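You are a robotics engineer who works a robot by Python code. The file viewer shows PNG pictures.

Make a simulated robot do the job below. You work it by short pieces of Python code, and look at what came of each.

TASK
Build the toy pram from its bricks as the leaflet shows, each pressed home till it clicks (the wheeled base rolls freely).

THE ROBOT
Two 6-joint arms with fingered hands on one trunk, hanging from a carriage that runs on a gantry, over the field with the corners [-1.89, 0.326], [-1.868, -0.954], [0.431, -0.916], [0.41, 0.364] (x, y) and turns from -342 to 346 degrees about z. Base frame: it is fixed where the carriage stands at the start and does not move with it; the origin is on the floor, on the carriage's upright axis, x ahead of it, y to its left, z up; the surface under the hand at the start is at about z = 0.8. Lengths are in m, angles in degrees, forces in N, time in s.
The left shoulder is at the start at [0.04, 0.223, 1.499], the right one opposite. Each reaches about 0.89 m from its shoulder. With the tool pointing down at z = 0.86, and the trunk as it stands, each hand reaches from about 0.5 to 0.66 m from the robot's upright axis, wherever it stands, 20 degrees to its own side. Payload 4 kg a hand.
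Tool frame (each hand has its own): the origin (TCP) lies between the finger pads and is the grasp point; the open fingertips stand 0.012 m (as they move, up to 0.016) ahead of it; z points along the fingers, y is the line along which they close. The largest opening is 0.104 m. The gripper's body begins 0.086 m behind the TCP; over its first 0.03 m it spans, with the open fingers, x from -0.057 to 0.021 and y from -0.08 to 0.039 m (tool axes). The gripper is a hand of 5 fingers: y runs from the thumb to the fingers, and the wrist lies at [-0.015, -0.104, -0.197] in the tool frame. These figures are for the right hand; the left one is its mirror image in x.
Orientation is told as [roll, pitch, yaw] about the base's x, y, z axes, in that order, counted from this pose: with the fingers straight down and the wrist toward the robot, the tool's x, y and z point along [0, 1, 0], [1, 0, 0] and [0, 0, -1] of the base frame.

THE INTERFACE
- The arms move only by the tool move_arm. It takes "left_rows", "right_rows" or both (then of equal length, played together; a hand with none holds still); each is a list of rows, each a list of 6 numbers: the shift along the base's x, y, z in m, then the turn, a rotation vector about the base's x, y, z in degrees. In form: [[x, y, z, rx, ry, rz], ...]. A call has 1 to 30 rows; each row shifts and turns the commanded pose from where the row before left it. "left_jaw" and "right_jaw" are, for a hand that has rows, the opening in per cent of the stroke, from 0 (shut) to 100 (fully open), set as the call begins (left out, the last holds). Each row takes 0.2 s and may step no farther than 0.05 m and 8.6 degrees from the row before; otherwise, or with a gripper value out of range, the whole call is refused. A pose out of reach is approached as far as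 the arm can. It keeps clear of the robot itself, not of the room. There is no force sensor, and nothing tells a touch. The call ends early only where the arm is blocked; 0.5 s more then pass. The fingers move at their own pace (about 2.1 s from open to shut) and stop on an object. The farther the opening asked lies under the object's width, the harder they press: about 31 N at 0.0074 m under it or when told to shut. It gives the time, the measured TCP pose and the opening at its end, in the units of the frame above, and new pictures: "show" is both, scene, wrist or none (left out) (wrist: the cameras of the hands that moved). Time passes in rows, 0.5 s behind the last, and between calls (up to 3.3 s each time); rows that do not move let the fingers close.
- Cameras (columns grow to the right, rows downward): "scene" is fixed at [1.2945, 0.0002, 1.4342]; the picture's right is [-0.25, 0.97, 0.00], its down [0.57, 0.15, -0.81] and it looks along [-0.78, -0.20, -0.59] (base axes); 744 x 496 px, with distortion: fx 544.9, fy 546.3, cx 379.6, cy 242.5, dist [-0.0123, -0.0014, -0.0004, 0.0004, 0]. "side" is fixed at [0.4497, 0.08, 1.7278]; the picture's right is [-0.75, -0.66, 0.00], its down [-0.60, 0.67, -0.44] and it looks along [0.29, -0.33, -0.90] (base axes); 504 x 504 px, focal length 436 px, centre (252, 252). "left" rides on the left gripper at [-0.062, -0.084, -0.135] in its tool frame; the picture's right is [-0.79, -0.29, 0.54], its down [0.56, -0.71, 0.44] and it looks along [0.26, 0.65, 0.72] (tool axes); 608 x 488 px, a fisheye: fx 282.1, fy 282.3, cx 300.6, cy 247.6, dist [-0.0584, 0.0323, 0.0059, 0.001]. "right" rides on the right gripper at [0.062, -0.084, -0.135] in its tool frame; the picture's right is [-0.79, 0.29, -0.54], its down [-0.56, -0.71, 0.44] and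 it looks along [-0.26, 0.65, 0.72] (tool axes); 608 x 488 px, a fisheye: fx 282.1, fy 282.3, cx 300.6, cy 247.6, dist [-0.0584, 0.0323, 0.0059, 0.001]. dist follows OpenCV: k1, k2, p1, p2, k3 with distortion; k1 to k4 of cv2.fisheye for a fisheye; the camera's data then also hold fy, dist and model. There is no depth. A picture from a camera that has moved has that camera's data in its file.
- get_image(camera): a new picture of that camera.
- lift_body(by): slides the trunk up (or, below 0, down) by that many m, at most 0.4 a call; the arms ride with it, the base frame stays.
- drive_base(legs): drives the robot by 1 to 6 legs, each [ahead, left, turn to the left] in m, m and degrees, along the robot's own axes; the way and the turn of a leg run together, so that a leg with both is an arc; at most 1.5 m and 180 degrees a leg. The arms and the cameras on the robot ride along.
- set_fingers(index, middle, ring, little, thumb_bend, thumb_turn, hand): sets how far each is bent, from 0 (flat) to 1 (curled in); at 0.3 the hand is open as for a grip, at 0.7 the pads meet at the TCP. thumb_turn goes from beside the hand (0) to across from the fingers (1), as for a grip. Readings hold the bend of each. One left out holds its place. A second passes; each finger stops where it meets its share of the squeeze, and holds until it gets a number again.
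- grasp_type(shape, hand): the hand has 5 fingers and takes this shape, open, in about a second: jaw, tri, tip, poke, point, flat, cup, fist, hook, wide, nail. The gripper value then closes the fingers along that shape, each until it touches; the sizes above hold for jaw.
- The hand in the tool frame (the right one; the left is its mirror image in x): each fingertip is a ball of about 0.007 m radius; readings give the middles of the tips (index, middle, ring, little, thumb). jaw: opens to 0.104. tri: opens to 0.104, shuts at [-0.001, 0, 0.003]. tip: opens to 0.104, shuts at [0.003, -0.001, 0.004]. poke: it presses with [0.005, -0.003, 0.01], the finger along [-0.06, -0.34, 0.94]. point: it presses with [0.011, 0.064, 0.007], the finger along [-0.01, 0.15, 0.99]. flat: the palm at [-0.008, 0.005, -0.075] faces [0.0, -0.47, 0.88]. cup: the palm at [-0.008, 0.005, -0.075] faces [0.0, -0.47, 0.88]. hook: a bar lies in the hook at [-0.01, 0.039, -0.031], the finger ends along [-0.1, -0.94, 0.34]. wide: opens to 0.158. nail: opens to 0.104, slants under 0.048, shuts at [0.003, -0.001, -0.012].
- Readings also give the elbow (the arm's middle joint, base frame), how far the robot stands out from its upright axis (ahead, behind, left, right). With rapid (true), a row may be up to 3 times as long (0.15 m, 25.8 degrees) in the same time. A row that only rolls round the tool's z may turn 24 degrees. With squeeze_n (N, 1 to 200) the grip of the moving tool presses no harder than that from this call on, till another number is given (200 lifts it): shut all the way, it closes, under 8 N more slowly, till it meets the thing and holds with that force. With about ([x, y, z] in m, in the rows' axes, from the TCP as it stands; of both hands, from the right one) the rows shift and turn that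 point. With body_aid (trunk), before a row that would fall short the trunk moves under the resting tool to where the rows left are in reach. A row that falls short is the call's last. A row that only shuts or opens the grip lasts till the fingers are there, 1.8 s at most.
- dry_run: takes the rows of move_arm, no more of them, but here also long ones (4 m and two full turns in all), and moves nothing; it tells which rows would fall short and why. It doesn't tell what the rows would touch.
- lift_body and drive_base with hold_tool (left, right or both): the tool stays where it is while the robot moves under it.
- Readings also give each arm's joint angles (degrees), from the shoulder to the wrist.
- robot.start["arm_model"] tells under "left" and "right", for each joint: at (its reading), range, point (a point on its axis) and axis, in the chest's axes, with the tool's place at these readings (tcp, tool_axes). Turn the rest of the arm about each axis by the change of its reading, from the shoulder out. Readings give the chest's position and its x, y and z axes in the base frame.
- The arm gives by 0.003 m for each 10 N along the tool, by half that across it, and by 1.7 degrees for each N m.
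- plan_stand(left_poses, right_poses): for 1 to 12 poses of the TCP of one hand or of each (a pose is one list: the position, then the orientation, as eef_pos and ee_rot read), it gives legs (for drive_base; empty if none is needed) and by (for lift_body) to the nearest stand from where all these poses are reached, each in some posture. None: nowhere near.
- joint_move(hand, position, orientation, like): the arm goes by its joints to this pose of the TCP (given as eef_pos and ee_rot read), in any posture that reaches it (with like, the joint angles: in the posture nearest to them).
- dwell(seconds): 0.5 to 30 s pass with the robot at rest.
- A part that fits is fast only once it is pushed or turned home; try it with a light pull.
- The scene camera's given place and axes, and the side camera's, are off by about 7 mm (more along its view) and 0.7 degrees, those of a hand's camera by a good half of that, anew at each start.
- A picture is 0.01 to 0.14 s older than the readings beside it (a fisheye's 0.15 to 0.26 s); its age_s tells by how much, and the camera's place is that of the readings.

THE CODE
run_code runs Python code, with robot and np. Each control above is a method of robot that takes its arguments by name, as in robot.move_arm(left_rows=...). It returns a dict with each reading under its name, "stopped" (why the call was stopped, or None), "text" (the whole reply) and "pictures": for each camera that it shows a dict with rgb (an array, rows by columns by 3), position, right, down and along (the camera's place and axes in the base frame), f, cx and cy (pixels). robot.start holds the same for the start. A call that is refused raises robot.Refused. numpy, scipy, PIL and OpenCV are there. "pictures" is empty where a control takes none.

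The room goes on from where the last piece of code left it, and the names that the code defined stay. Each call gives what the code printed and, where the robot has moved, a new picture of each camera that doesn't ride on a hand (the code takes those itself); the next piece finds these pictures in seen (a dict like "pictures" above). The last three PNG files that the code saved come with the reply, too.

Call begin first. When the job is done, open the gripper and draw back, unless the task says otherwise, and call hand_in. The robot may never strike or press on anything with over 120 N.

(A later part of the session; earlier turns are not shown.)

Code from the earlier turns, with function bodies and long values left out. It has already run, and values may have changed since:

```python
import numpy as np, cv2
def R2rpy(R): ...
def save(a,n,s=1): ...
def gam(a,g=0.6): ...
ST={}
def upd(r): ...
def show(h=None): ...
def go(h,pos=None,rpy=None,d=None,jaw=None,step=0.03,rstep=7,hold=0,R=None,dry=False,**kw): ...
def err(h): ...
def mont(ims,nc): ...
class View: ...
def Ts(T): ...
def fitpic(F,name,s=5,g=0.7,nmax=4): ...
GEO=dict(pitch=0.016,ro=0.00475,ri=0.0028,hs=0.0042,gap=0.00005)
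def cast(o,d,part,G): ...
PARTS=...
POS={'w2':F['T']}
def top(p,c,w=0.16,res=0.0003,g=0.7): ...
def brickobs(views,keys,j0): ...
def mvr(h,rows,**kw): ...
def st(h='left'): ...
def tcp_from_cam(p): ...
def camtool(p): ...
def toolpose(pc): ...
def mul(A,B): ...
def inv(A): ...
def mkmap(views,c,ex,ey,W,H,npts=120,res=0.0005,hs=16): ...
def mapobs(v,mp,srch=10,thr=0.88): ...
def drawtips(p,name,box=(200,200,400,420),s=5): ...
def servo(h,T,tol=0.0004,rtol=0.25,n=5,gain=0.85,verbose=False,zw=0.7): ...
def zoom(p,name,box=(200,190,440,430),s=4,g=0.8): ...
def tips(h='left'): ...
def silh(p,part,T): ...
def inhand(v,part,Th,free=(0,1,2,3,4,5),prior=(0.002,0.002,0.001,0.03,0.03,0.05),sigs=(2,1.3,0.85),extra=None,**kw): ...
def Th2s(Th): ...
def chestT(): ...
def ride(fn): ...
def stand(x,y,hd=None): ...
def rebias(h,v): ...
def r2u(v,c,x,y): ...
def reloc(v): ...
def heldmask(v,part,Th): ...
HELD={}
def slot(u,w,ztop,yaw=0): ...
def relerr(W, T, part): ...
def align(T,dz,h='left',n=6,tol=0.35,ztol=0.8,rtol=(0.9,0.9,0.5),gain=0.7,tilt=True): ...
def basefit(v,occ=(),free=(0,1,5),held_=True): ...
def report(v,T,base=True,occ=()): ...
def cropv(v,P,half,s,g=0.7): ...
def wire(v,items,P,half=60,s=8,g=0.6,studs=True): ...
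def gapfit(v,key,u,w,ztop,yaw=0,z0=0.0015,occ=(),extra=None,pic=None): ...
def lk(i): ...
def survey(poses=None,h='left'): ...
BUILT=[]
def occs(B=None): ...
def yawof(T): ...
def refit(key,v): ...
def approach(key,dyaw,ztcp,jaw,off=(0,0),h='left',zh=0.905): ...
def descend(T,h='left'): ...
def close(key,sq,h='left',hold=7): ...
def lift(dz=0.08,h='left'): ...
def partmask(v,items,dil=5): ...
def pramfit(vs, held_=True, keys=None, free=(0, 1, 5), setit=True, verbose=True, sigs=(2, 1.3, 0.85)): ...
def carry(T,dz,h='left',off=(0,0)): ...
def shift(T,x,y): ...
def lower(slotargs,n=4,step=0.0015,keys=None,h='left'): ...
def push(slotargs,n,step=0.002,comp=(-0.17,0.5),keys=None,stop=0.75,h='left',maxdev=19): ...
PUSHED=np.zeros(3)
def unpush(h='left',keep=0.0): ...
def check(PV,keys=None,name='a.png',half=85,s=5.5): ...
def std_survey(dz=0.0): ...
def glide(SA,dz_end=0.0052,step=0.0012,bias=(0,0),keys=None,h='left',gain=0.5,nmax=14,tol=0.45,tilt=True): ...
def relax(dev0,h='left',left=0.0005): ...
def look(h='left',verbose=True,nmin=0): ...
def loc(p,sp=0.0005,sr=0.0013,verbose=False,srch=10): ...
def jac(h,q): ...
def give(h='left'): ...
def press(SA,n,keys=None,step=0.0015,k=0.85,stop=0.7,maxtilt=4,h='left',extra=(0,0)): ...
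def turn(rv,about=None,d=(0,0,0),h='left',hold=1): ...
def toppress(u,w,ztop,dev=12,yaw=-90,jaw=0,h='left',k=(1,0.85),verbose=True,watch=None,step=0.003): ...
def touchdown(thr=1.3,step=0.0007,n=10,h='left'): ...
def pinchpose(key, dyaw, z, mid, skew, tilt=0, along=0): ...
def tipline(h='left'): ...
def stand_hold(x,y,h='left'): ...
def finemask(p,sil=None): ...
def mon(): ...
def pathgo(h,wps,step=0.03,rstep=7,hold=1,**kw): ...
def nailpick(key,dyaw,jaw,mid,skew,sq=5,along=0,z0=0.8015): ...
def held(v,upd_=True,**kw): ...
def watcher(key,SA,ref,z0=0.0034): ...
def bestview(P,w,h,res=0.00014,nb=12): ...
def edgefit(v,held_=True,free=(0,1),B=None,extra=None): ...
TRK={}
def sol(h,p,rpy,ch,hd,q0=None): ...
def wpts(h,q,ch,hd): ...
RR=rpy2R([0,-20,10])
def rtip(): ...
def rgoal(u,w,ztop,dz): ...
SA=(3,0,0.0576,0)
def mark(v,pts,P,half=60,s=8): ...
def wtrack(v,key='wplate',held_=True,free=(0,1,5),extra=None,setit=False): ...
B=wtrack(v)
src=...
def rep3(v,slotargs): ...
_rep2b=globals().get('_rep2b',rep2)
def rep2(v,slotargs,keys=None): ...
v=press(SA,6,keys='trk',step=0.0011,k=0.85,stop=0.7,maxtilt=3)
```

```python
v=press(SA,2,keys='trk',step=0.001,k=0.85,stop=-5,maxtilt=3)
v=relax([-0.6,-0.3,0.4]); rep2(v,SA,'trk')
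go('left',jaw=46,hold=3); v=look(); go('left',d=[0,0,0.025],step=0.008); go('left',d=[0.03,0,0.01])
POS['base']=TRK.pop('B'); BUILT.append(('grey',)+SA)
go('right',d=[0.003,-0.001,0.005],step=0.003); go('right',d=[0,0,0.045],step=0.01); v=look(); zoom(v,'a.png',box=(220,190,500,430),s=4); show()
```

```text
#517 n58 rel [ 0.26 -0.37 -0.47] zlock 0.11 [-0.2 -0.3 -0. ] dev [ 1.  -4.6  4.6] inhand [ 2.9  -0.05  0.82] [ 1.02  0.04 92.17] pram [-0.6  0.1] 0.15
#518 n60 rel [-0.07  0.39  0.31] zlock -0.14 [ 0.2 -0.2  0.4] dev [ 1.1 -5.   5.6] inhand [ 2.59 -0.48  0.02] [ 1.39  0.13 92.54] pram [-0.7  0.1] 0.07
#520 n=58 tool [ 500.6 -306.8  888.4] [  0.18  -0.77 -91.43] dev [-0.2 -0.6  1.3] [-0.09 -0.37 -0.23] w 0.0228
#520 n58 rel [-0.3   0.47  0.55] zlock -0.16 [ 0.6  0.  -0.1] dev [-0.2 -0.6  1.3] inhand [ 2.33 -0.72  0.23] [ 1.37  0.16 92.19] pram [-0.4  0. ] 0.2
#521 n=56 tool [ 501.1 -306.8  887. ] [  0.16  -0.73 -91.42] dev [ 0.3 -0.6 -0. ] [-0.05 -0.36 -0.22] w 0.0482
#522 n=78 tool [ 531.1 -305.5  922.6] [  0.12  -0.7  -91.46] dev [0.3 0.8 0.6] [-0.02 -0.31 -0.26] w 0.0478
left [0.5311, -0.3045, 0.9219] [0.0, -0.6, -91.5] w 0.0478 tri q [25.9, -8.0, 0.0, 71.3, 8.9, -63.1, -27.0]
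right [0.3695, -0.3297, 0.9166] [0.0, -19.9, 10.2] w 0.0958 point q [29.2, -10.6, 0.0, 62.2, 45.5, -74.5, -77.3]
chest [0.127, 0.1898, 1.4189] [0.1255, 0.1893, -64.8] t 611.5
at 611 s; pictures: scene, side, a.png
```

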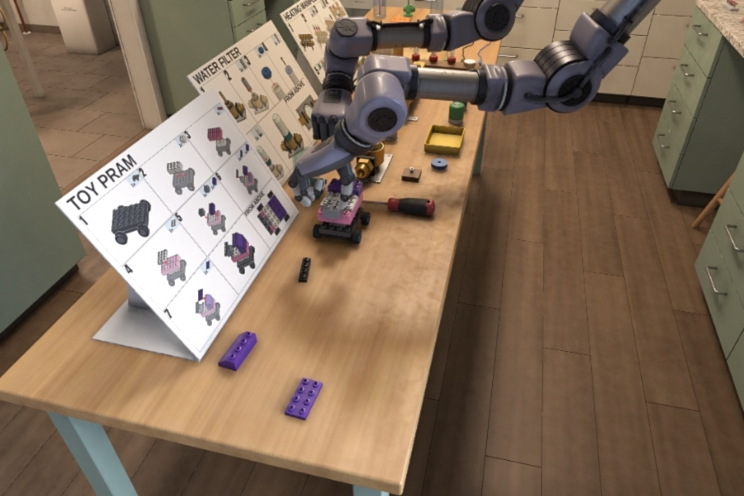

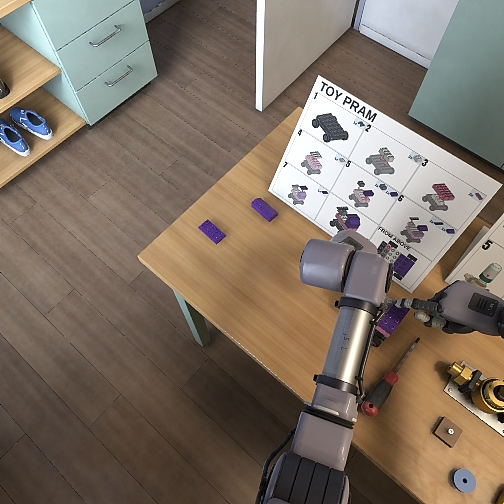

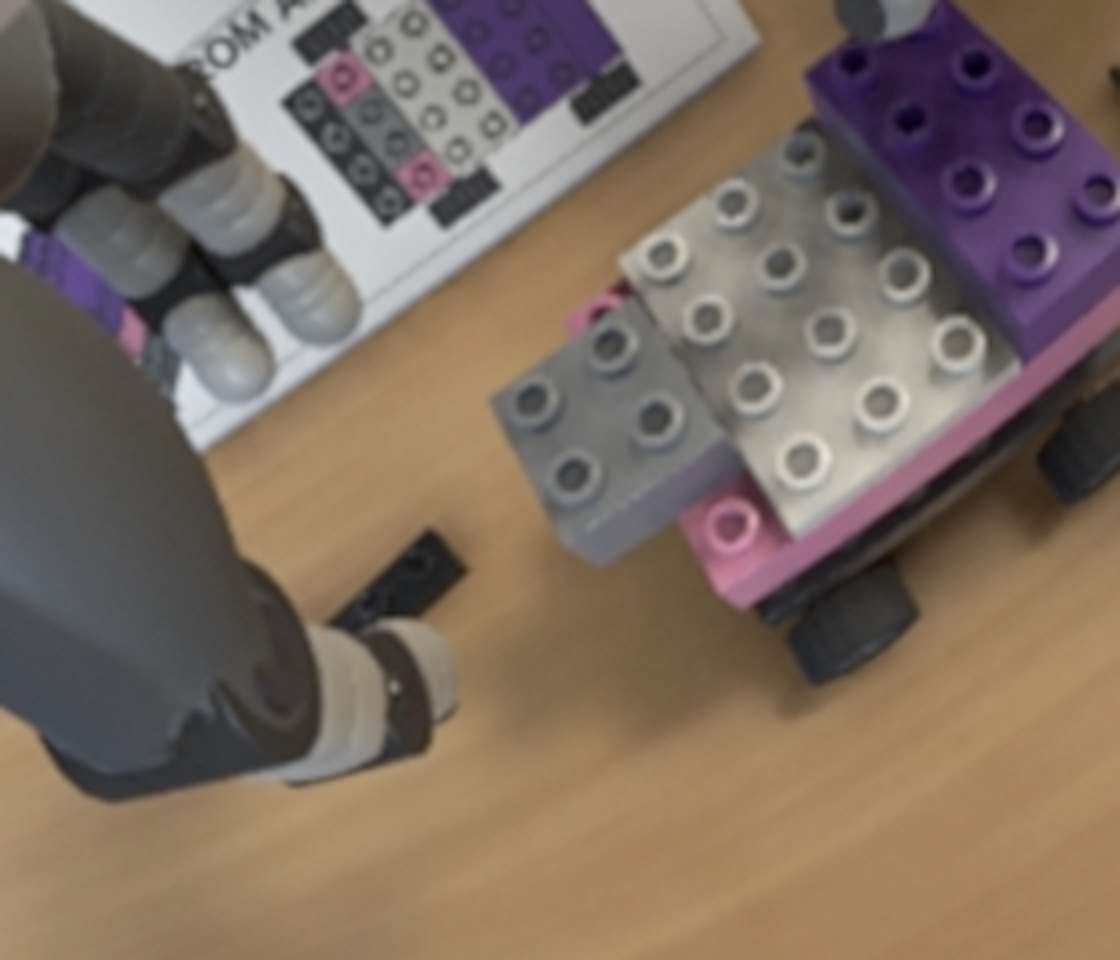

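```python
src='''
def findpram(v,key='wplate',rng=0.03,held_=False):
    # coarse search along the rolling direction, then a fine fit
    B0=POS['base']; b=[b for b in BUILT if b[0]==key][0]; best=None; m=finemask(v['raw'])
    for dx in np.arange(-rng,rng+1e-6,0.002):
        B=shift(B0,dx,0); tot=0;n=0
        for c in BUILT[2:]:
            T=mul(B,mul(inv(B0),slot(*c[1:]))); oc=[(PARTS[e[0]],mul(B,mul(inv(B0),slot(*e[1:])))) for e in BUILT if e[3]>c[3]]
            V=View(v,PARTS[c[0]],T,m,oc,ss=1,sig=1.5)
            if not V.ok: continue
            Bs=V.basis(PARTS[c[0]],T,GEO); mm=V.mask&(cv2.dilate((V.lab>0).astype(np.uint8),np.ones((3,3),np.uint8))>0)
            A=Bs[mm].astype(float); y=V.img[mm].astype(float); r=y-A@np.linalg.solve(A.T@A+1e-3*np.eye(A.shape[1]),A.T@y); tot+=np.abs(r).sum(); n+=len(r)
        if n and (best is None or tot/n<best[0]): best=(tot/n,dx)
    POS['base']=shift(B0,best[1],0); print('coarse',best); return pramfit([v],held_=held_,verbose=False)
'''
open('lib34.py','w').write(src); exec(src)
print(Ts(POS['base'])); print(Ts(findpram(v)))
go('right',d=[0,0,0.03]); go('right',[0.22,-0.31,1.02],[0,-10,-20]); go('right',[0.06,-0.28,1.04],[0,0,-65])
go('left',d=[0.02,0.02,0.02],jaw=40)
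stand(0.16,0.21,-75); show()
b=POS['base'][0]-[0.462,-0.307,0.83]
PV=survey([(np.array(p)+b,r) for p,r in (([0.56,-0.30,0.92],[0,0,-90]),([0.55,-0.335,0.92],[0,0,-130]),([0.555,-0.25,0.915],[-20,0,-65]),([0.56,-0.25,0.905],[-30,0,-90]))]); check(PV)
```

```text
[ 455.26 -307.14  830.  ] [0.   0.   0.88]
coarse (np.float64(29.11652323349027), np.float64(-0.00799999999999998))
[ 446.59 -307.29  830.  ] [0.   0.   0.93]
chest [0.1609, 0.21, 1.4195] [0.1583, 0.2115, -75.2]
left [0.4937, -0.3322, 0.9426] [0.1, -0.6, -101.7] w 0.0397 tri q [24.3, -5.3, 0.0, 78.0, 11.4, -68.3, -27.0]
right [0.0106, -0.2394, 1.042] [0.2, 0.0, -74.9] w 0.0958 point q [-6.4, -3.4, 0.0, 134.4, -2.3, -90.9, -2.4]
chest [0.1609, 0.21, 1.4195] [0.1583, 0.2115, -75.2] t 618.9
pram [ 446.56 -307.44  830.  ] [0.   0.   0.89]
   base off [-0.39  0.33 -0.33] [ 0.94 -0.31 -1.12] sd [0.34 0.29 0.77] 3
   w2 off [0. 0. 0.] [0. 0. 0.] sd [3. 3. 3.] 0
   w1 off [0. 0. 0.] [0. 0. 0.] sd [3. 3. 3.] 0
   pink1 off [0. 0. 0.] [0. 0. 0.] sd [3. 3. 3.] 0
   pink2 off [ 0.03 -0.2  -1.22] [-0.1  -0.94  0.32] sd [0.12 0.37 0.49] 4
   wplate off [ 0.07 -0.05  0.  ] [-0.18 -0.37  0.09] sd [0.05 0.07 0.11] 4
   pbrick off [-0.17  0.    0.  ] [-0.18  0.12  0.11] sd [0.07 0.07 0.11] 4
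   grey off [ 0.13 -0.07 -0.07] [-0.55  0.2   0.32] sd [0.06 0.1  0.14] 4
at 626 s; pictures: scene, side, a.png
```

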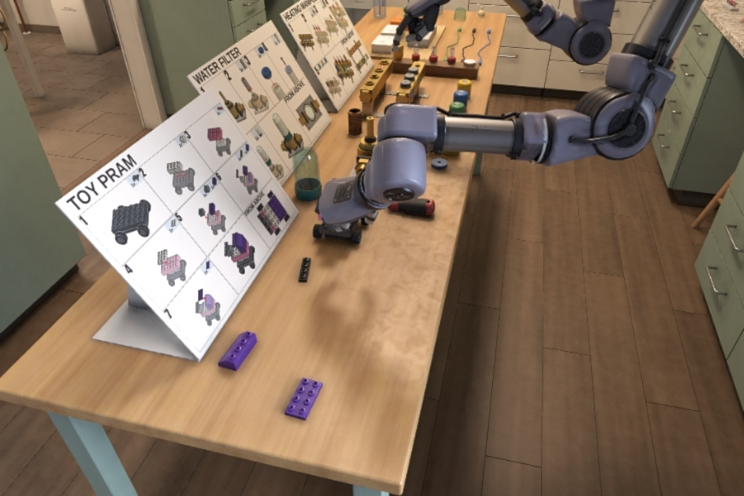

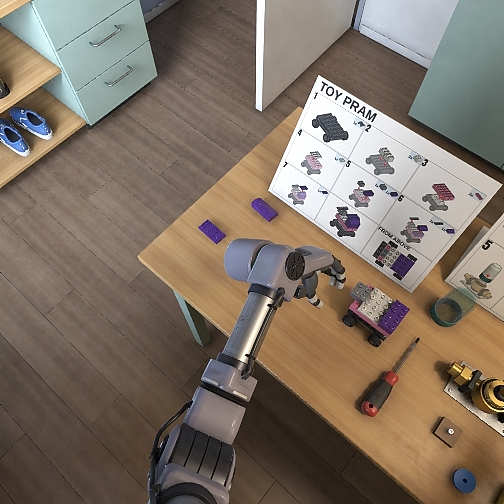

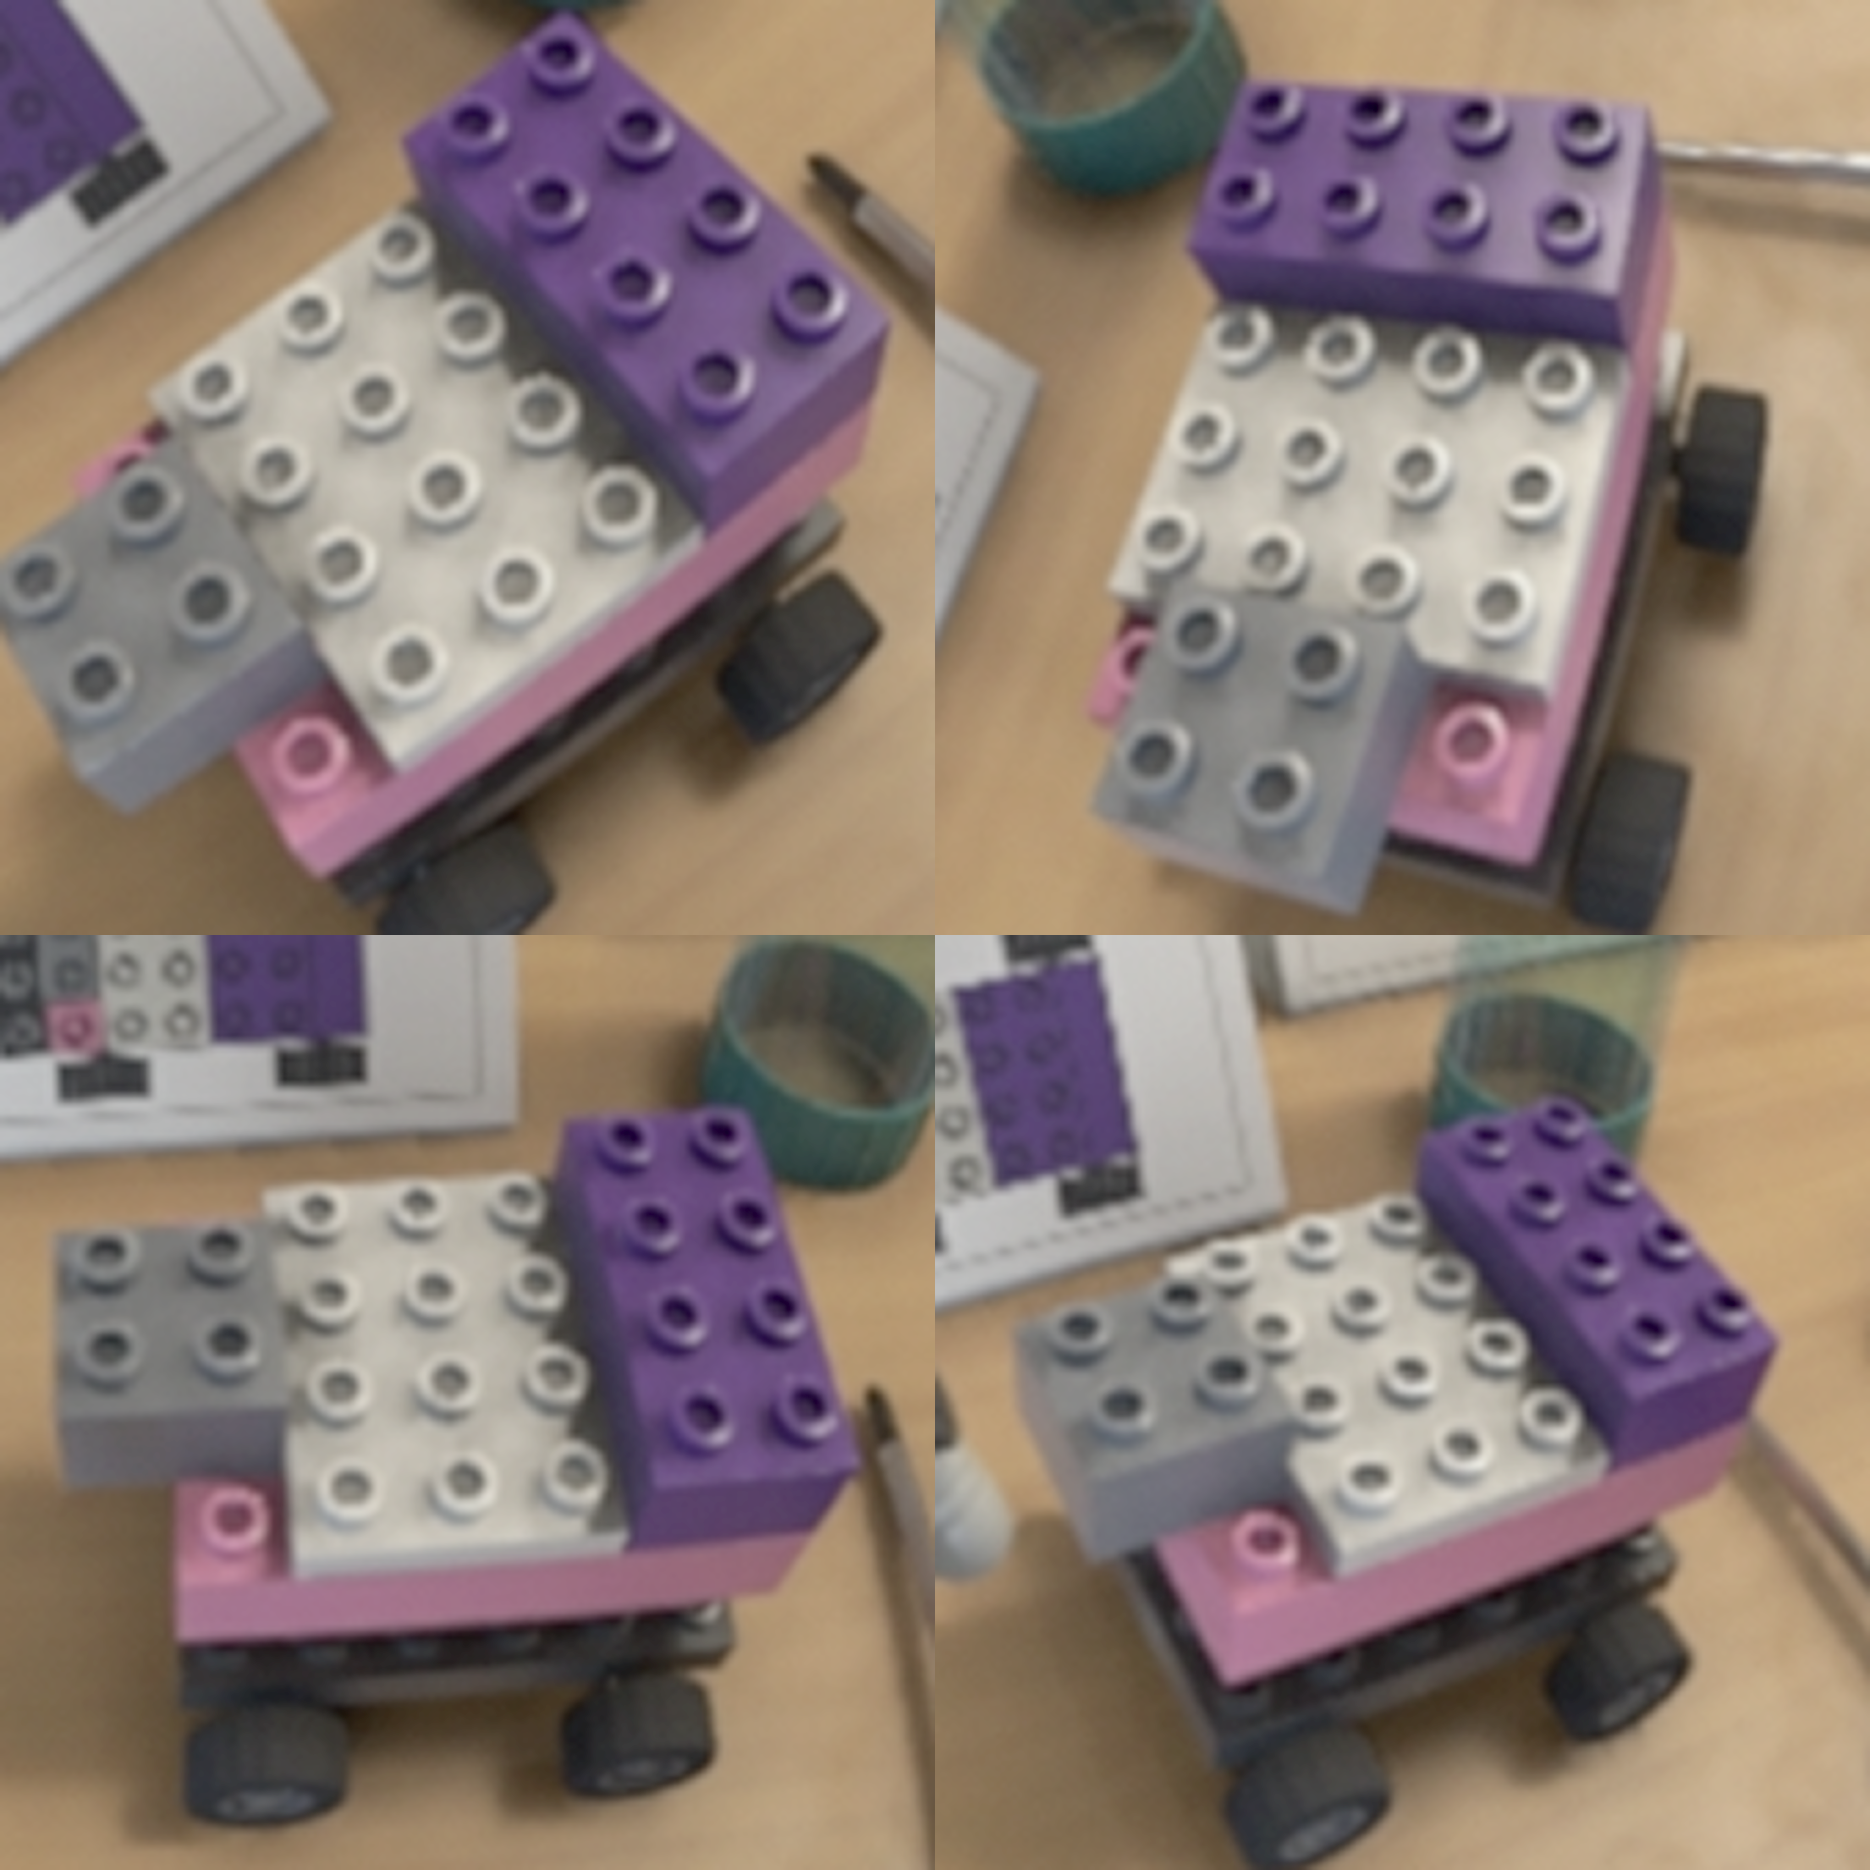

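```python
res=[]
gR=rgoal(-1.95,0,0.0576,0.0); print(gR)
for hd in (-90,-80,-70):
  for cx in np.arange(0.14,0.40,0.03):
    for cy in (0.17,0.21):
        ch=[cx,cy,1.42]
        a=sol('left',[0.588,-0.334,0.797],[0,0,-68],ch,hd); b=sol('left',[0.503,-0.306,0.89],[0,0,-172],ch,hd,[10,10,0,70,45,-80,-90]); c=sol('right',gR,[0,-20,10],ch,hd,[20,-10,0,60,45,-60,-80])
        if max(a[1],b[1],c[1])<1e-3: res.append((min(a[0][1],b[0][1],c[0][1]),hd,round(cx,2),cy,a[0].round().tolist(),b[0].round().tolist(),c[0].round().tolist()))
res.sort(key=lambda r:-r[0])
for r in res[:10]: print(round(r[0],1),*r[1:])
```

```text
[ 0.3572955  -0.33034601  0.87236869]
-7.8 -70 0.2 0.17 [26.0, -8.0, 0.0, 42.0, -17.0, -32.0, 15.0] [39.0, -5.0, 0.0, 47.0, 33.0, -92.0, -99.0] [24.0, -8.0, 0.0, 63.0, 50.0, -77.0, -85.0]
-8.6 -80 0.26 0.21 [23.0, -6.0, 0.0, 46.0, -23.0, -34.0, 28.0] [34.0, -2.0, 0.0, 56.0, 35.0, -91.0, -90.0] [41.0, -9.0, 0.0, 33.0, 52.0, -76.0, -99.0]
-8.8 -80 0.29 0.21 [22.0, -9.0, 0.0, 47.0, -28.0, -35.0, 31.0] [33.0, -5.0, 0.0, 58.0, 33.0, -90.0, -89.0] [37.0, -6.0, 0.0, 41.0, 53.0, -80.0, -97.0]
-9.1 -80 0.29 0.17 [13.0, -9.0, 0.0, 59.0, -26.0, -38.0, 26.0] [24.0, -5.0, 0.0, 72.0, 33.0, -95.0, -86.0] [26.0, -8.0, 0.0, 60.0, 50.0, -85.0, -91.0]
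-10.4 -70 0.17 0.17 [29.0, -5.0, 0.0, 38.0, -12.0, -31.0, 11.0] [43.0, -2.0, 0.0, 40.0, 35.0, -91.0, -102.0] [27.0, -10.0, 0.0, 58.0, 48.0, -74.0, -86.0]
-10.4 -90 0.35 0.17 [6.0, -8.0, 0.0, 68.0, -31.0, -42.0, 37.0] [15.0, -2.0, 0.0, 85.0, 35.0, -94.0, -77.0] [33.0, -10.0, 0.0, 47.0, 48.0, -87.0, -99.0]
-10.6 -70 0.23 0.17 [24.0, -11.0, 0.0, 44.0, -22.0, -33.0, 18.0] [37.0, -8.0, 0.0, 51.0, 30.0, -93.0, -97.0] [21.0, -5.0, 0.0, 68.0, 52.0, -79.0, -85.0]
-10.7 -80 0.26 0.17 [14.0, -6.0, 0.0, 59.0, -21.0, -38.0, 24.0] [25.0, -1.0, 0.0, 71.0, 36.0, -96.0, -88.0] [28.0, -11.0, 0.0, 56.0, 48.0, -82.0, -92.0]
-11.3 -90 0.38 0.17 [6.0, -11.0, 0.0, 67.0, -36.0, -42.0, 40.0] [15.0, -6.0, 0.0, 85.0, 30.0, -93.0, -77.0] [32.0, -8.0, 0.0, 49.0, 50.0, -90.0, -100.0]
-11.6 -80 0.32 0.21 [21.0, -12.0, 0.0, 46.0, -34.0, -35.0, 35.0] [32.0, -9.0, 0.0, 59.0, 30.0, -90.0, -87.0] [35.0, -3.0, 0.0, 45.0, 55.0, -83.0, -97.0]
at 626 s; pictures: none, as the robot has not moved
```

```python
go('left',[0.54,-0.24,0.96],[0,0,-85])
stand(0.28,0.19,-80); show()
upd(robot.grasp_type(shape='nail',hand='left'))
go('left',[0.59,-0.30,0.93],[0,0,-76],jaw=15,squeeze_n=10,hold=6)
ms=[]
for j in (15,14,16,15):
    go('left',jaw=j,hold=2); tips(); ms.append(tipline())
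mid=np.mean([m[0] for m in ms],0); skew=np.mean([m[1] for m in ms]); print(mid,skew)
go('left',jaw=28,hold=3); tips(); print(tipline())
v=look(); rebias('left',v); save(gam(v['rgb'],0.8),'a.png',1.5)
```

```text
chest [0.2829, 0.1919, 1.419] [0.2811, 0.192, -80.4]
left [0.6191, -0.2887, 0.9585] [0.4, -0.1, -90.7] w 0.0397 tri q [9.7, -0.4, 0.0, 100.5, 5.9, -73.8, -10.6]
right [0.0922, -0.243, 1.0408] [0.2, -0.1, -80.0] w 0.0958 point q [-6.4, -3.4, 0.0, 134.4, -2.3, -90.9, -2.4]
chest [0.2829, 0.1919, 1.419] [0.2811, 0.192, -80.4] t 629.3
left tips [[-7.3, 14.4, -12.4], [10.3, -3.7, -47.7], [-1.1, -16.2, -12.2]] w 0.0161 bend [0.73, 0.93, 0.95, 0.96, 0.5, 1.0]
left tips [[-7.3, 14.4, -12.4], [10.3, -3.7, -47.7], [-1.4, -14.4, -13.1]] w 0.0158 bend [0.73, 0.93, 0.95, 0.96, 0.5, 1.0]
left tips [[-7.3, 14.4, -12.4], [10.3, -3.7, -47.7], [-1.1, -15.9, -12.8]] w 0.0159 bend [0.73, 0.93, 0.95, 0.96, 0.5, 1.0]
left tips [[-7.3, 14.4, -12.4], [10.3, -3.7, -47.7], [-1.1, -15.9, -12.8]] w 0.0159 bend [0.73, 0.93, 0.95, 0.96, 0.5, 1.0]
[-0.0042375 -0.0006    -0.0125625] 11.539973035697495
left tips [[-7.4, 21.2, -12.8], [10.3, -3.7, -47.7], [-0.5, -21.8, -13.1]] w 0.0288 bend [0.7, 0.93, 0.95, 0.96, 0.5, 1.0]
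(array([-0.00395, -0.0003 , -0.01295]), np.float64(9.116259042890924))
#527 n=92 tool [ 588.9 -300.3  930.4] [  0.67   0.1  -76.39] dev [-1.1 -0.3  0.4] [ 0.26 -0.63 -0.39] w 0.0288
at 638 s; pictures: scene, side, a.png
```

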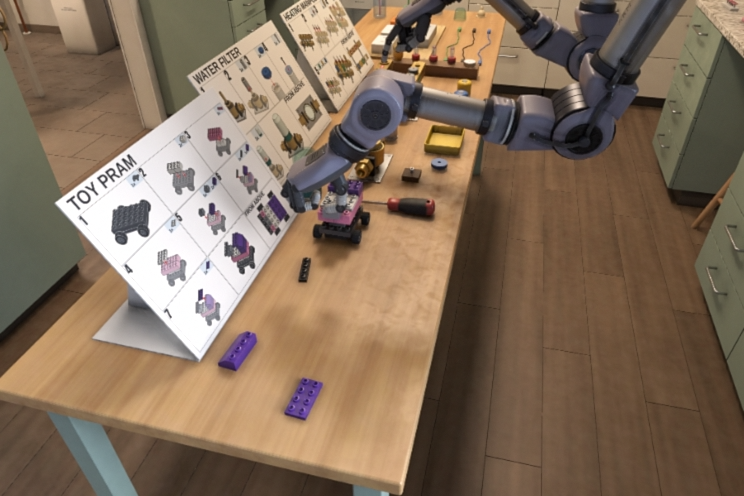

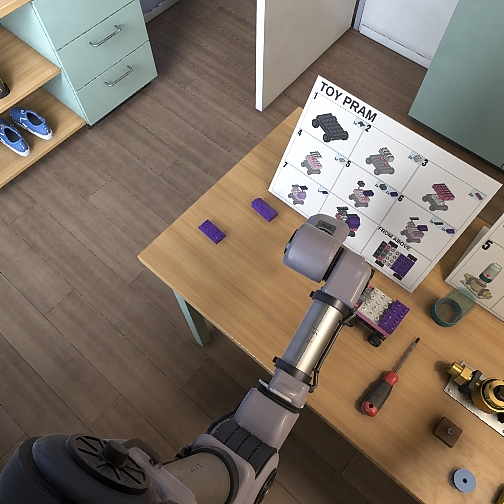

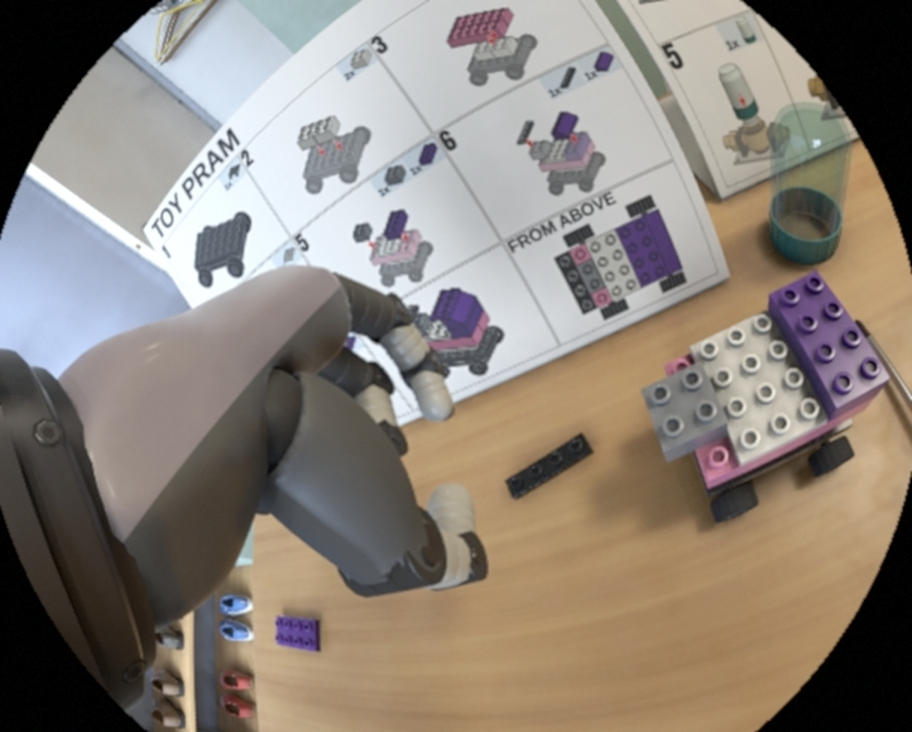

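```python
refit('black',v); pramfit([v],held_=False,keys=['wplate','pbrick','grey'])
src='''
def rhold(u,w,ztop,load=4.5,key='wplate',h0=0.006):
    TRK.clear(); g=rgoal(u,w,ztop,h0); go('right',g+[0,0,0.012],R=RR,hold=0,step=0.02); go('right',g,R=RR,hold=2,step=0.004); e0=err('right')[0]; tot=np.zeros(3)
    for i in range(14):
        e=err('right')[0]-e0; d=np.array([0,0,-0.0015]) if e[2]<1.0 else np.array([-0.00065,0.0004,-0.0015])
        go('right',d=d,hold=1)
        if e[2]>=1.0: tot+=d
        v=look(verbose=False); B=wtrack(v,key,held_=False); TRK['B']=B; e=err('right')[0]-e0
        print((rtip()*1e3).round(1),e.round(1),ST['right_bend'][0],'pram',((B[0]-POS['base'][0])*1e3).round(2),round(yawof(B),2))
        if e[2]>load: break
    POS['base']=TRK.pop('B'); HELD['rtot']=tot; return v
def rfree():
    go('right',d=-HELD['rtot'],step=0.0007); go('right',d=[0,0,0.006],step=0.0008); go('right',d=[0,0,0.04],step=0.01)
'''
open('lib35.py','w').write(src); exec(src)
go('right',[0.22,-0.31,1.02],[0,-10,-20]); go('right',rgoal(-1.9,0,0.0576,0.06),R=RR,hold=1)
v=rhold(-1.87,0,0.0576,load=5.0); P=slot(-2,0,0.0576)[0]; save(mark(v,[(rtip(),0.007),(P,0.0005)],P),'a.png')
```

```text
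refit black [ 587.75 -333.89  803.9 ] [ 0.    0.   13.72] shift [-0.25 -0.08  0.  ]
    wplate [0.08 0.01 0.  ] 0.11 sd [0.06 0.06] 0.12
    pbrick [0.13 0.02 0.  ] -0.03 sd [0.06 0.06] 0.17
    grey [0.06 0.04 0.  ] 0.4 sd [0.08 0.08] 0.29
  pram [ 446.65 -307.42  830.  ] [0.   0.   0.96] moved [0.09 0.02] 0.06
[ 412.6 -308.5  900.3] [ 0.1 -0.8 -1.2] 0.29 pram [-0.05 -0.    0.  ] 0.98
[ 411.8 -310.3  900.3] [-0.1 -2.6 -0.3] 0.28 pram [-0.04  0.    0.  ] 0.96
[ 411.6 -309.5  897.1] [ 0.2 -1.4 -1.3] 0.28 pram [-2.68 -0.05  0.  ] 1.01
[ 411.1 -309.2  898.6] [ 0.5 -2.1  0.6] 0.29 pram [-3.66 -0.08  0.  ] 0.88
[ 414.  -308.8  896.2] [ 1.9 -1.6 -0.2] 0.27 pram [-2.19 -0.04  0.  ] 0.97
[ 414.4 -308.1  894.4] [ 1.8 -1.3 -1. ] 0.28 pram [-1.36 -0.04  0.  ] 1.02
[ 414.4 -308.   894.3] [ 2.1 -1.1  0.8] 0.28 pram [-2.11  0.    0.  ] 0.93
[ 414.8 -308.1  893.9] [ 2.1 -1.4  1.5] 0.27 pram [-1.33 -0.05  0.  ] 0.97
[ 413.7 -309.4  895.9] [ 2.6 -2.5  3.6] 0.28 pram [-2.05 -0.01  0.  ] 0.95
[ 414.2 -309.1  895.4] [ 2.9 -2.9  4.6] 0.27 pram [-1.41 -0.05  0.  ] 1.01
[ 414.8 -309.2  896.3] [ 4.4 -3.3  6.7] 0.27 pram [-1.51 -0.08  0.  ] 1.04
at 653 s; pictures: scene, side, a.png
```

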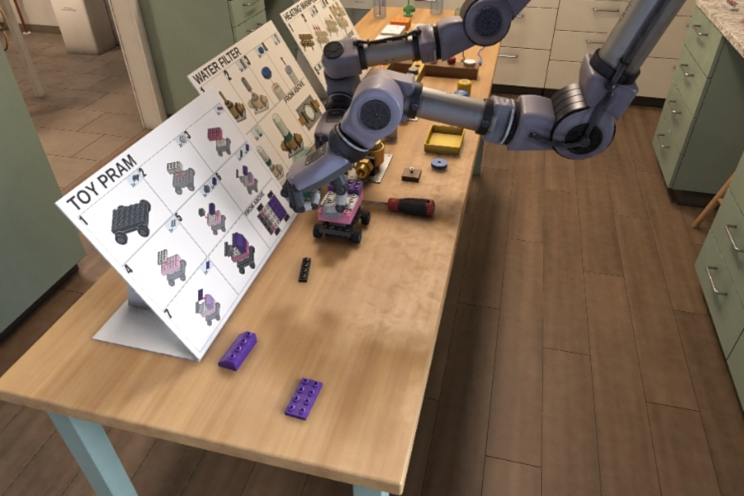

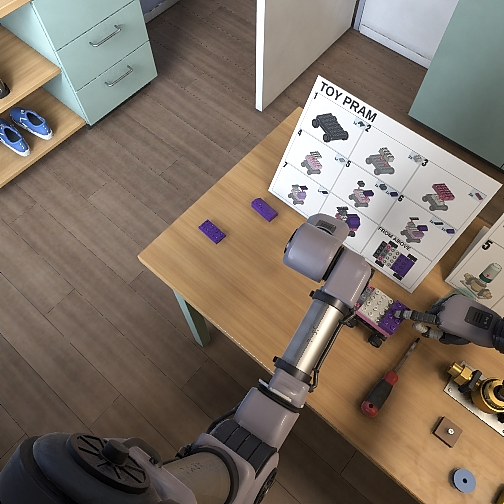

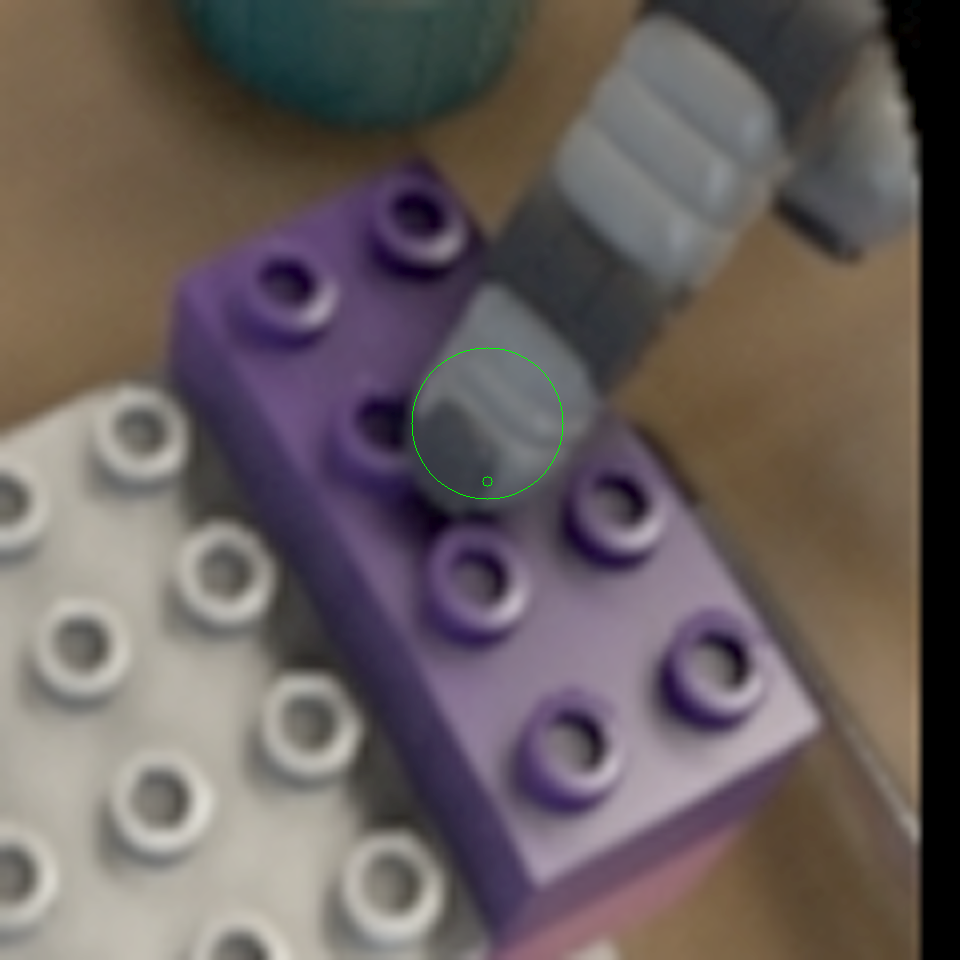

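```python
SA=(3.5,0,0.064,-90); midB,skB=mid.copy(),skew
Tp=pinchpose('black',-90,0.797,midB,skB); ThE=mul(inv(Tp),POS['black']); print(Th2s(ThE),R2rpy(Tp[1]))
G=mul(slot(*SA),inv(ThE)); print(G[0],R2rpy(G[1]))
go('left',[0.56,-0.30,0.93],[0,0,-120],jaw=15)
go('left',G[0]+[0,0,0.012],R=G[1],dry=True)
go('left',G[0]+[0,0,0.03],R=G[1]); go('left',G[0]+[0,0,0.012],R=G[1],hold=2,step=0.008); v=look(); DEVP=v['dev'].copy(),v['devr'].copy()
B=wtrack(v,held_=False); print('pram',Ts(B),Ts(POS['base'])); fitpic(TRK['F'],'b.png')
save(np.hstack([gam(v['rgb'],0.8),cv2.resize(zoom(v,None),(488,488))]),'a.png',1.5); show()
```

```text
[-4.24 -0.6  -6.9 ] [ 0.    0.   78.46] [  0.           0.         -64.74403784]
[ 0.50146298 -0.31074373  0.8871    ] [   0.            0.         -167.41852544]
every row is in reach
left fingertips at the last pose, as now bent (base frame): [[0.487, -0.304, 0.911], [0.509, -0.317, 0.946], [0.515, -0.332, 0.954], [0.521, -0.347, 0.961], [0.518, -0.304, 0.912]]
#539 n=12 tool [ 502.1 -309.6  898.8] [  -0.12   -0.21 -167.46] dev [ 0.6  1.1 -0.3] [ 0.07  0.23 -0.04] w 0.0158
pram [ 443.72 -308.06  830.  ] [0.   0.   1.05] [ 445.13 -307.5   830.  ] [0.   0.   1.04]
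left [0.5022, -0.3068, 0.8986] [-0.2, -0.1, -167.5] w 0.0158 nail q [27.2, -4.3, 0.0, 69.3, 33.2, -92.9, -82.7]
right [0.3574, -0.331, 0.8717] [0.0, -22.2, 10.4] w 0.0 point q [33.2, -6.8, 0.0, 46.8, 54.2, -81.6, -96.3]
chest [0.2833, 0.1915, 1.4191] [0.2811, 0.192, -80.4] t 658.1
at 658 s; pictures: scene, side, b.png, a.png
```

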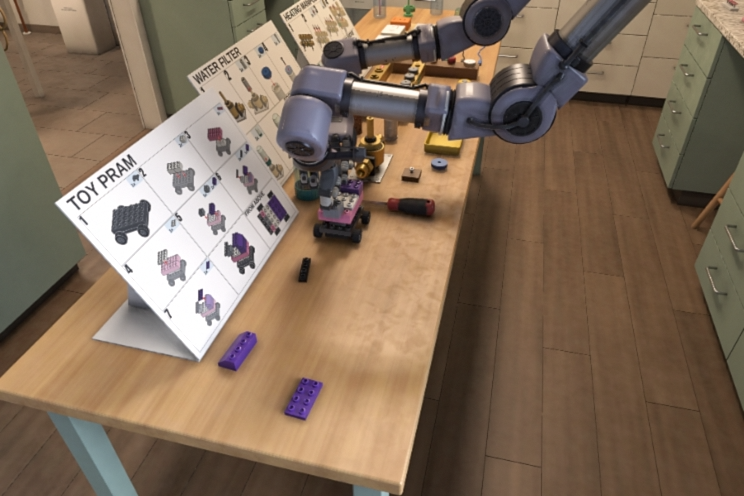

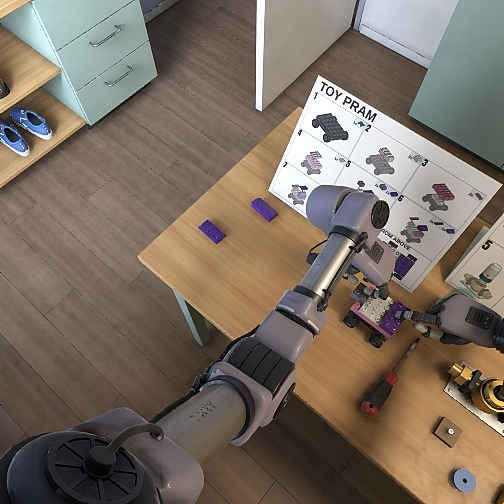

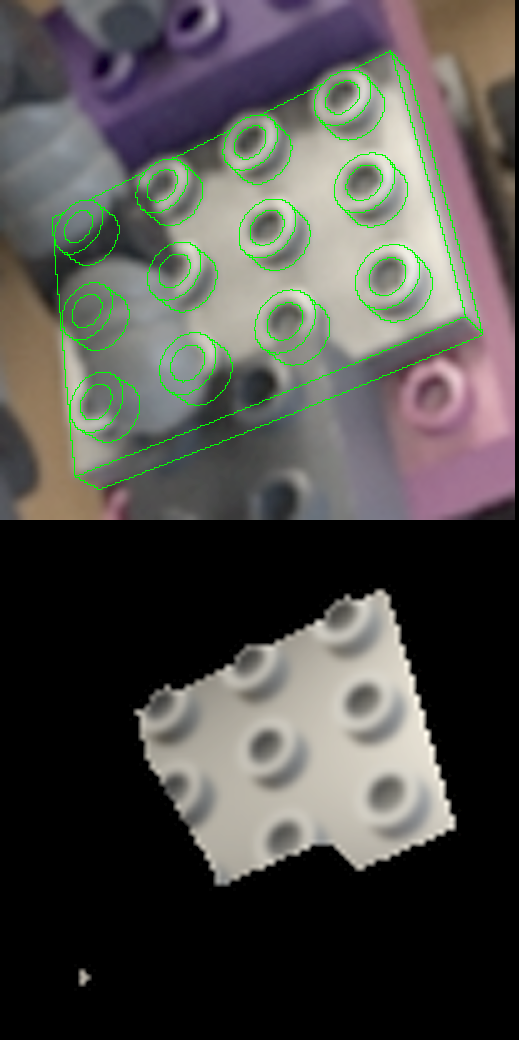

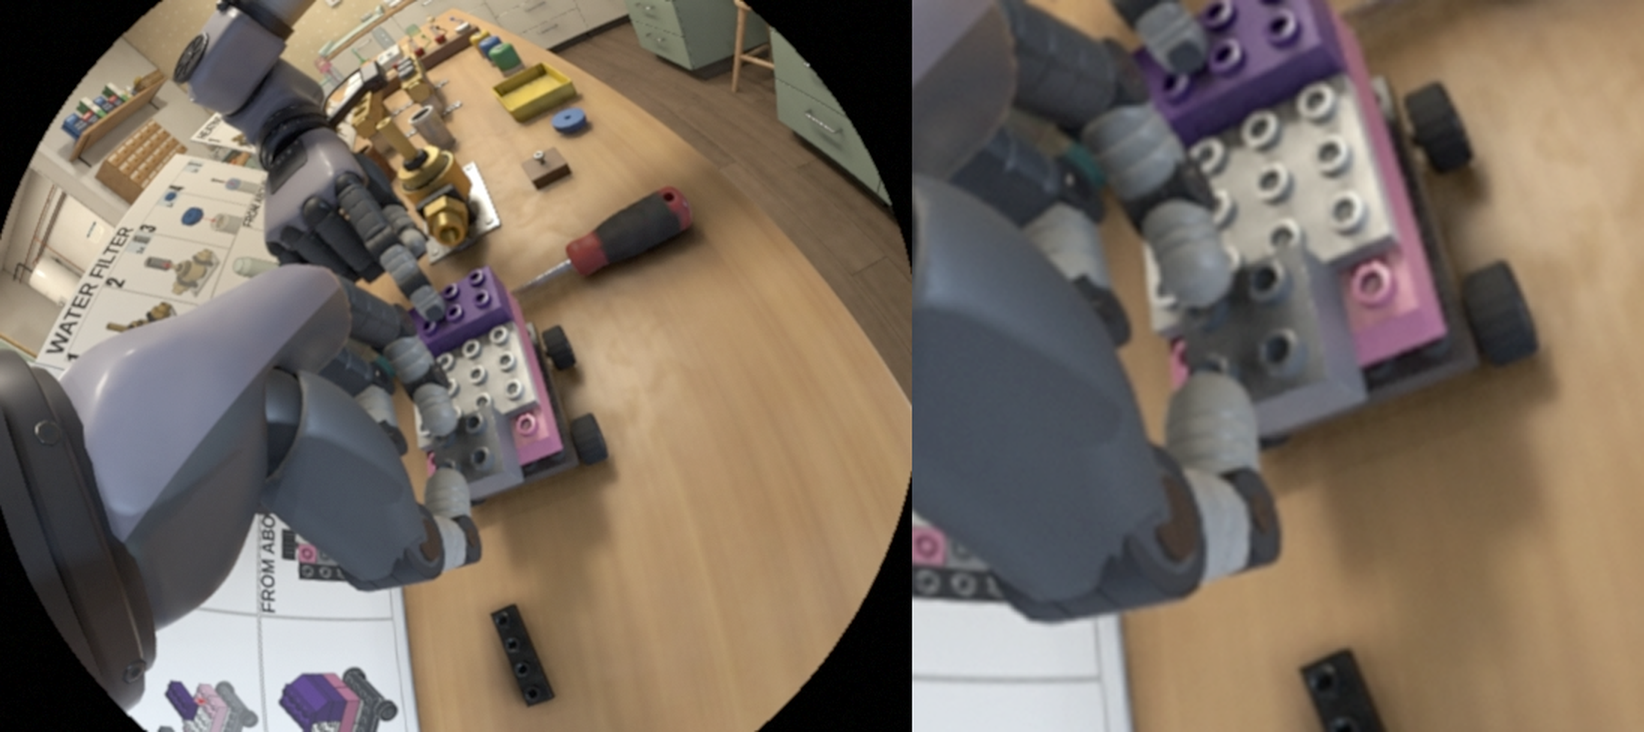

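```python
go('left',d=[0,0,0.03]); go('left',[0.56,-0.31,0.93],[0,0,-115],jaw=27)
T=pinchpose('black',-90,0.90,midB,skB); go('left',T[0],R=T[1],hold=1); v=look(); rebias('left',v)
T=pinchpose('black',-90,0.835,midB,skB); go('left',T[0],R=T[1],hold=2,step=0.015); v=look(); refit('black',v)
T=pinchpose('black',-90,0.812,midB,skB); go('left',T[0],R=T[1],hold=2,step=0.008); v=look(); refit('black',v); save(gam(v['rgb'],0.8),'b.png',1.4)
a=zoom(v,None,s=3)
v=nailpick('black',-90,27,midB,skB); b=zoom(v,None,s=3)
go('left',d=[0,0,0.007],step=0.004,hold=0); v=mon()
for i in range(5): go('left',hold=5); v=mon()
c=zoom(v,None,s=3); save(mont([a,b,c],3),'a.png'); fitpic(HELD['F'],'c.png')
```

```text
#540 n=87 tool [ 591.9 -330.4  900.2] [ -0.46   0.07 -64.69] dev [0.1 2.2 0.2] [-0.14  0.44  0.05] w 0.028
#541 n=74 tool [ 591.8 -333.   834.8] [  0.15  -0.09 -64.85] dev [-0.  -0.4 -0.2] [-0.02 -0.17 -0.1 ] w 0.028
refit black [ 588.23 -334.    803.9 ] [ 0.    0.   13.59] shift [ 0.48 -0.11  0.  ]
#542 n=62 tool [ 592.1 -333.2  811.7] [  0.11  -0.2  -64.88] dev [-0.2 -0.5 -0.3] [-0.13 -0.19 -0.01] w 0.028
refit black [ 588.26 -334.07  803.9 ] [ 0.    0.   13.55] shift [ 0.03 -0.07  0.  ]
servo 1 left over [0.28 0.23 0.3 ] [ 0.11  0.17 -0.08] dev [-1.1 -0.4 -0.9] n 61
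down 0.7948984272565315
left tips [[-7.2, 11.4, -12.4], [10.2, -4.0, -50.8], [-1.0, -14.7, -13.9]] w 0.0124 bend [0.74, 0.95, 0.97, 0.98, 0.5, 1.0]
#555 n=59 tool [ 594.1 -334.7  794.4] [  0.07  -0.29 -64.83] dev [ 1.  -2.   1.3] [-0.3  -0.32  0.14] w 0.0124
[-5.   -2.98 -9.56] [ 0.27  0.12 78.37] [-4.14 -0.01 -7.28] [ 4.68 -3.24 78.97]
676.9 [-4.14 -0.8  -4.67] [-4.36 -1.89 80.44] [ 588.93 -333.42  803.38] [-4.46 -2.03 15.62] [[-7.1, 9.6, -12.9], [0.2, -14.7, -12.7]] 0.0114
678.3 [-4.31 -2.33 -6.71] [-0.06 -1.4  79.84] [ 588.18 -332.45  805.68] [-0.2  -1.54 15.01] [[-7.1, 9.7, -12.0], [0.2, -14.7, -12.7]] 0.0098
679.6 [-4.36 -2.43 -6.97] [ 0.78 -1.54 79.8 ] [ 588.12 -332.34  805.89] [ 0.64 -1.68 14.97] [[-7.1, 9.7, -12.0], [0.2, -14.7, -12.7]] 0.0098
680.9 [-4.34 -2.47 -7.08] [ 0.96 -2.06 80.08] [ 588.13 -332.31  805.98] [ 0.82 -2.2  15.25] [[-7.1, 9.7, -12.0], [0.2, -14.7, -12.7]] 0.0098
682.2 [-4.32 -2.35 -6.78] [-0.1  -1.58 79.89] [ 588.19 -332.41  805.69] [-0.24 -1.72 15.06] [[-7.1, 9.7, -12.0], [0.2, -14.7, -12.7]] 0.0098
683.6 [-4.38 -2.57 -7.21] [ 0.09 -2.01 80.06] [ 588.02 -332.26  806.12] [-0.05 -2.15 15.23] [[-7.1, 9.7, -12.0], [0.2, -14.7, -12.7]] 0.0098
at 684 s; pictures: scene, side, b.png, c.png
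```

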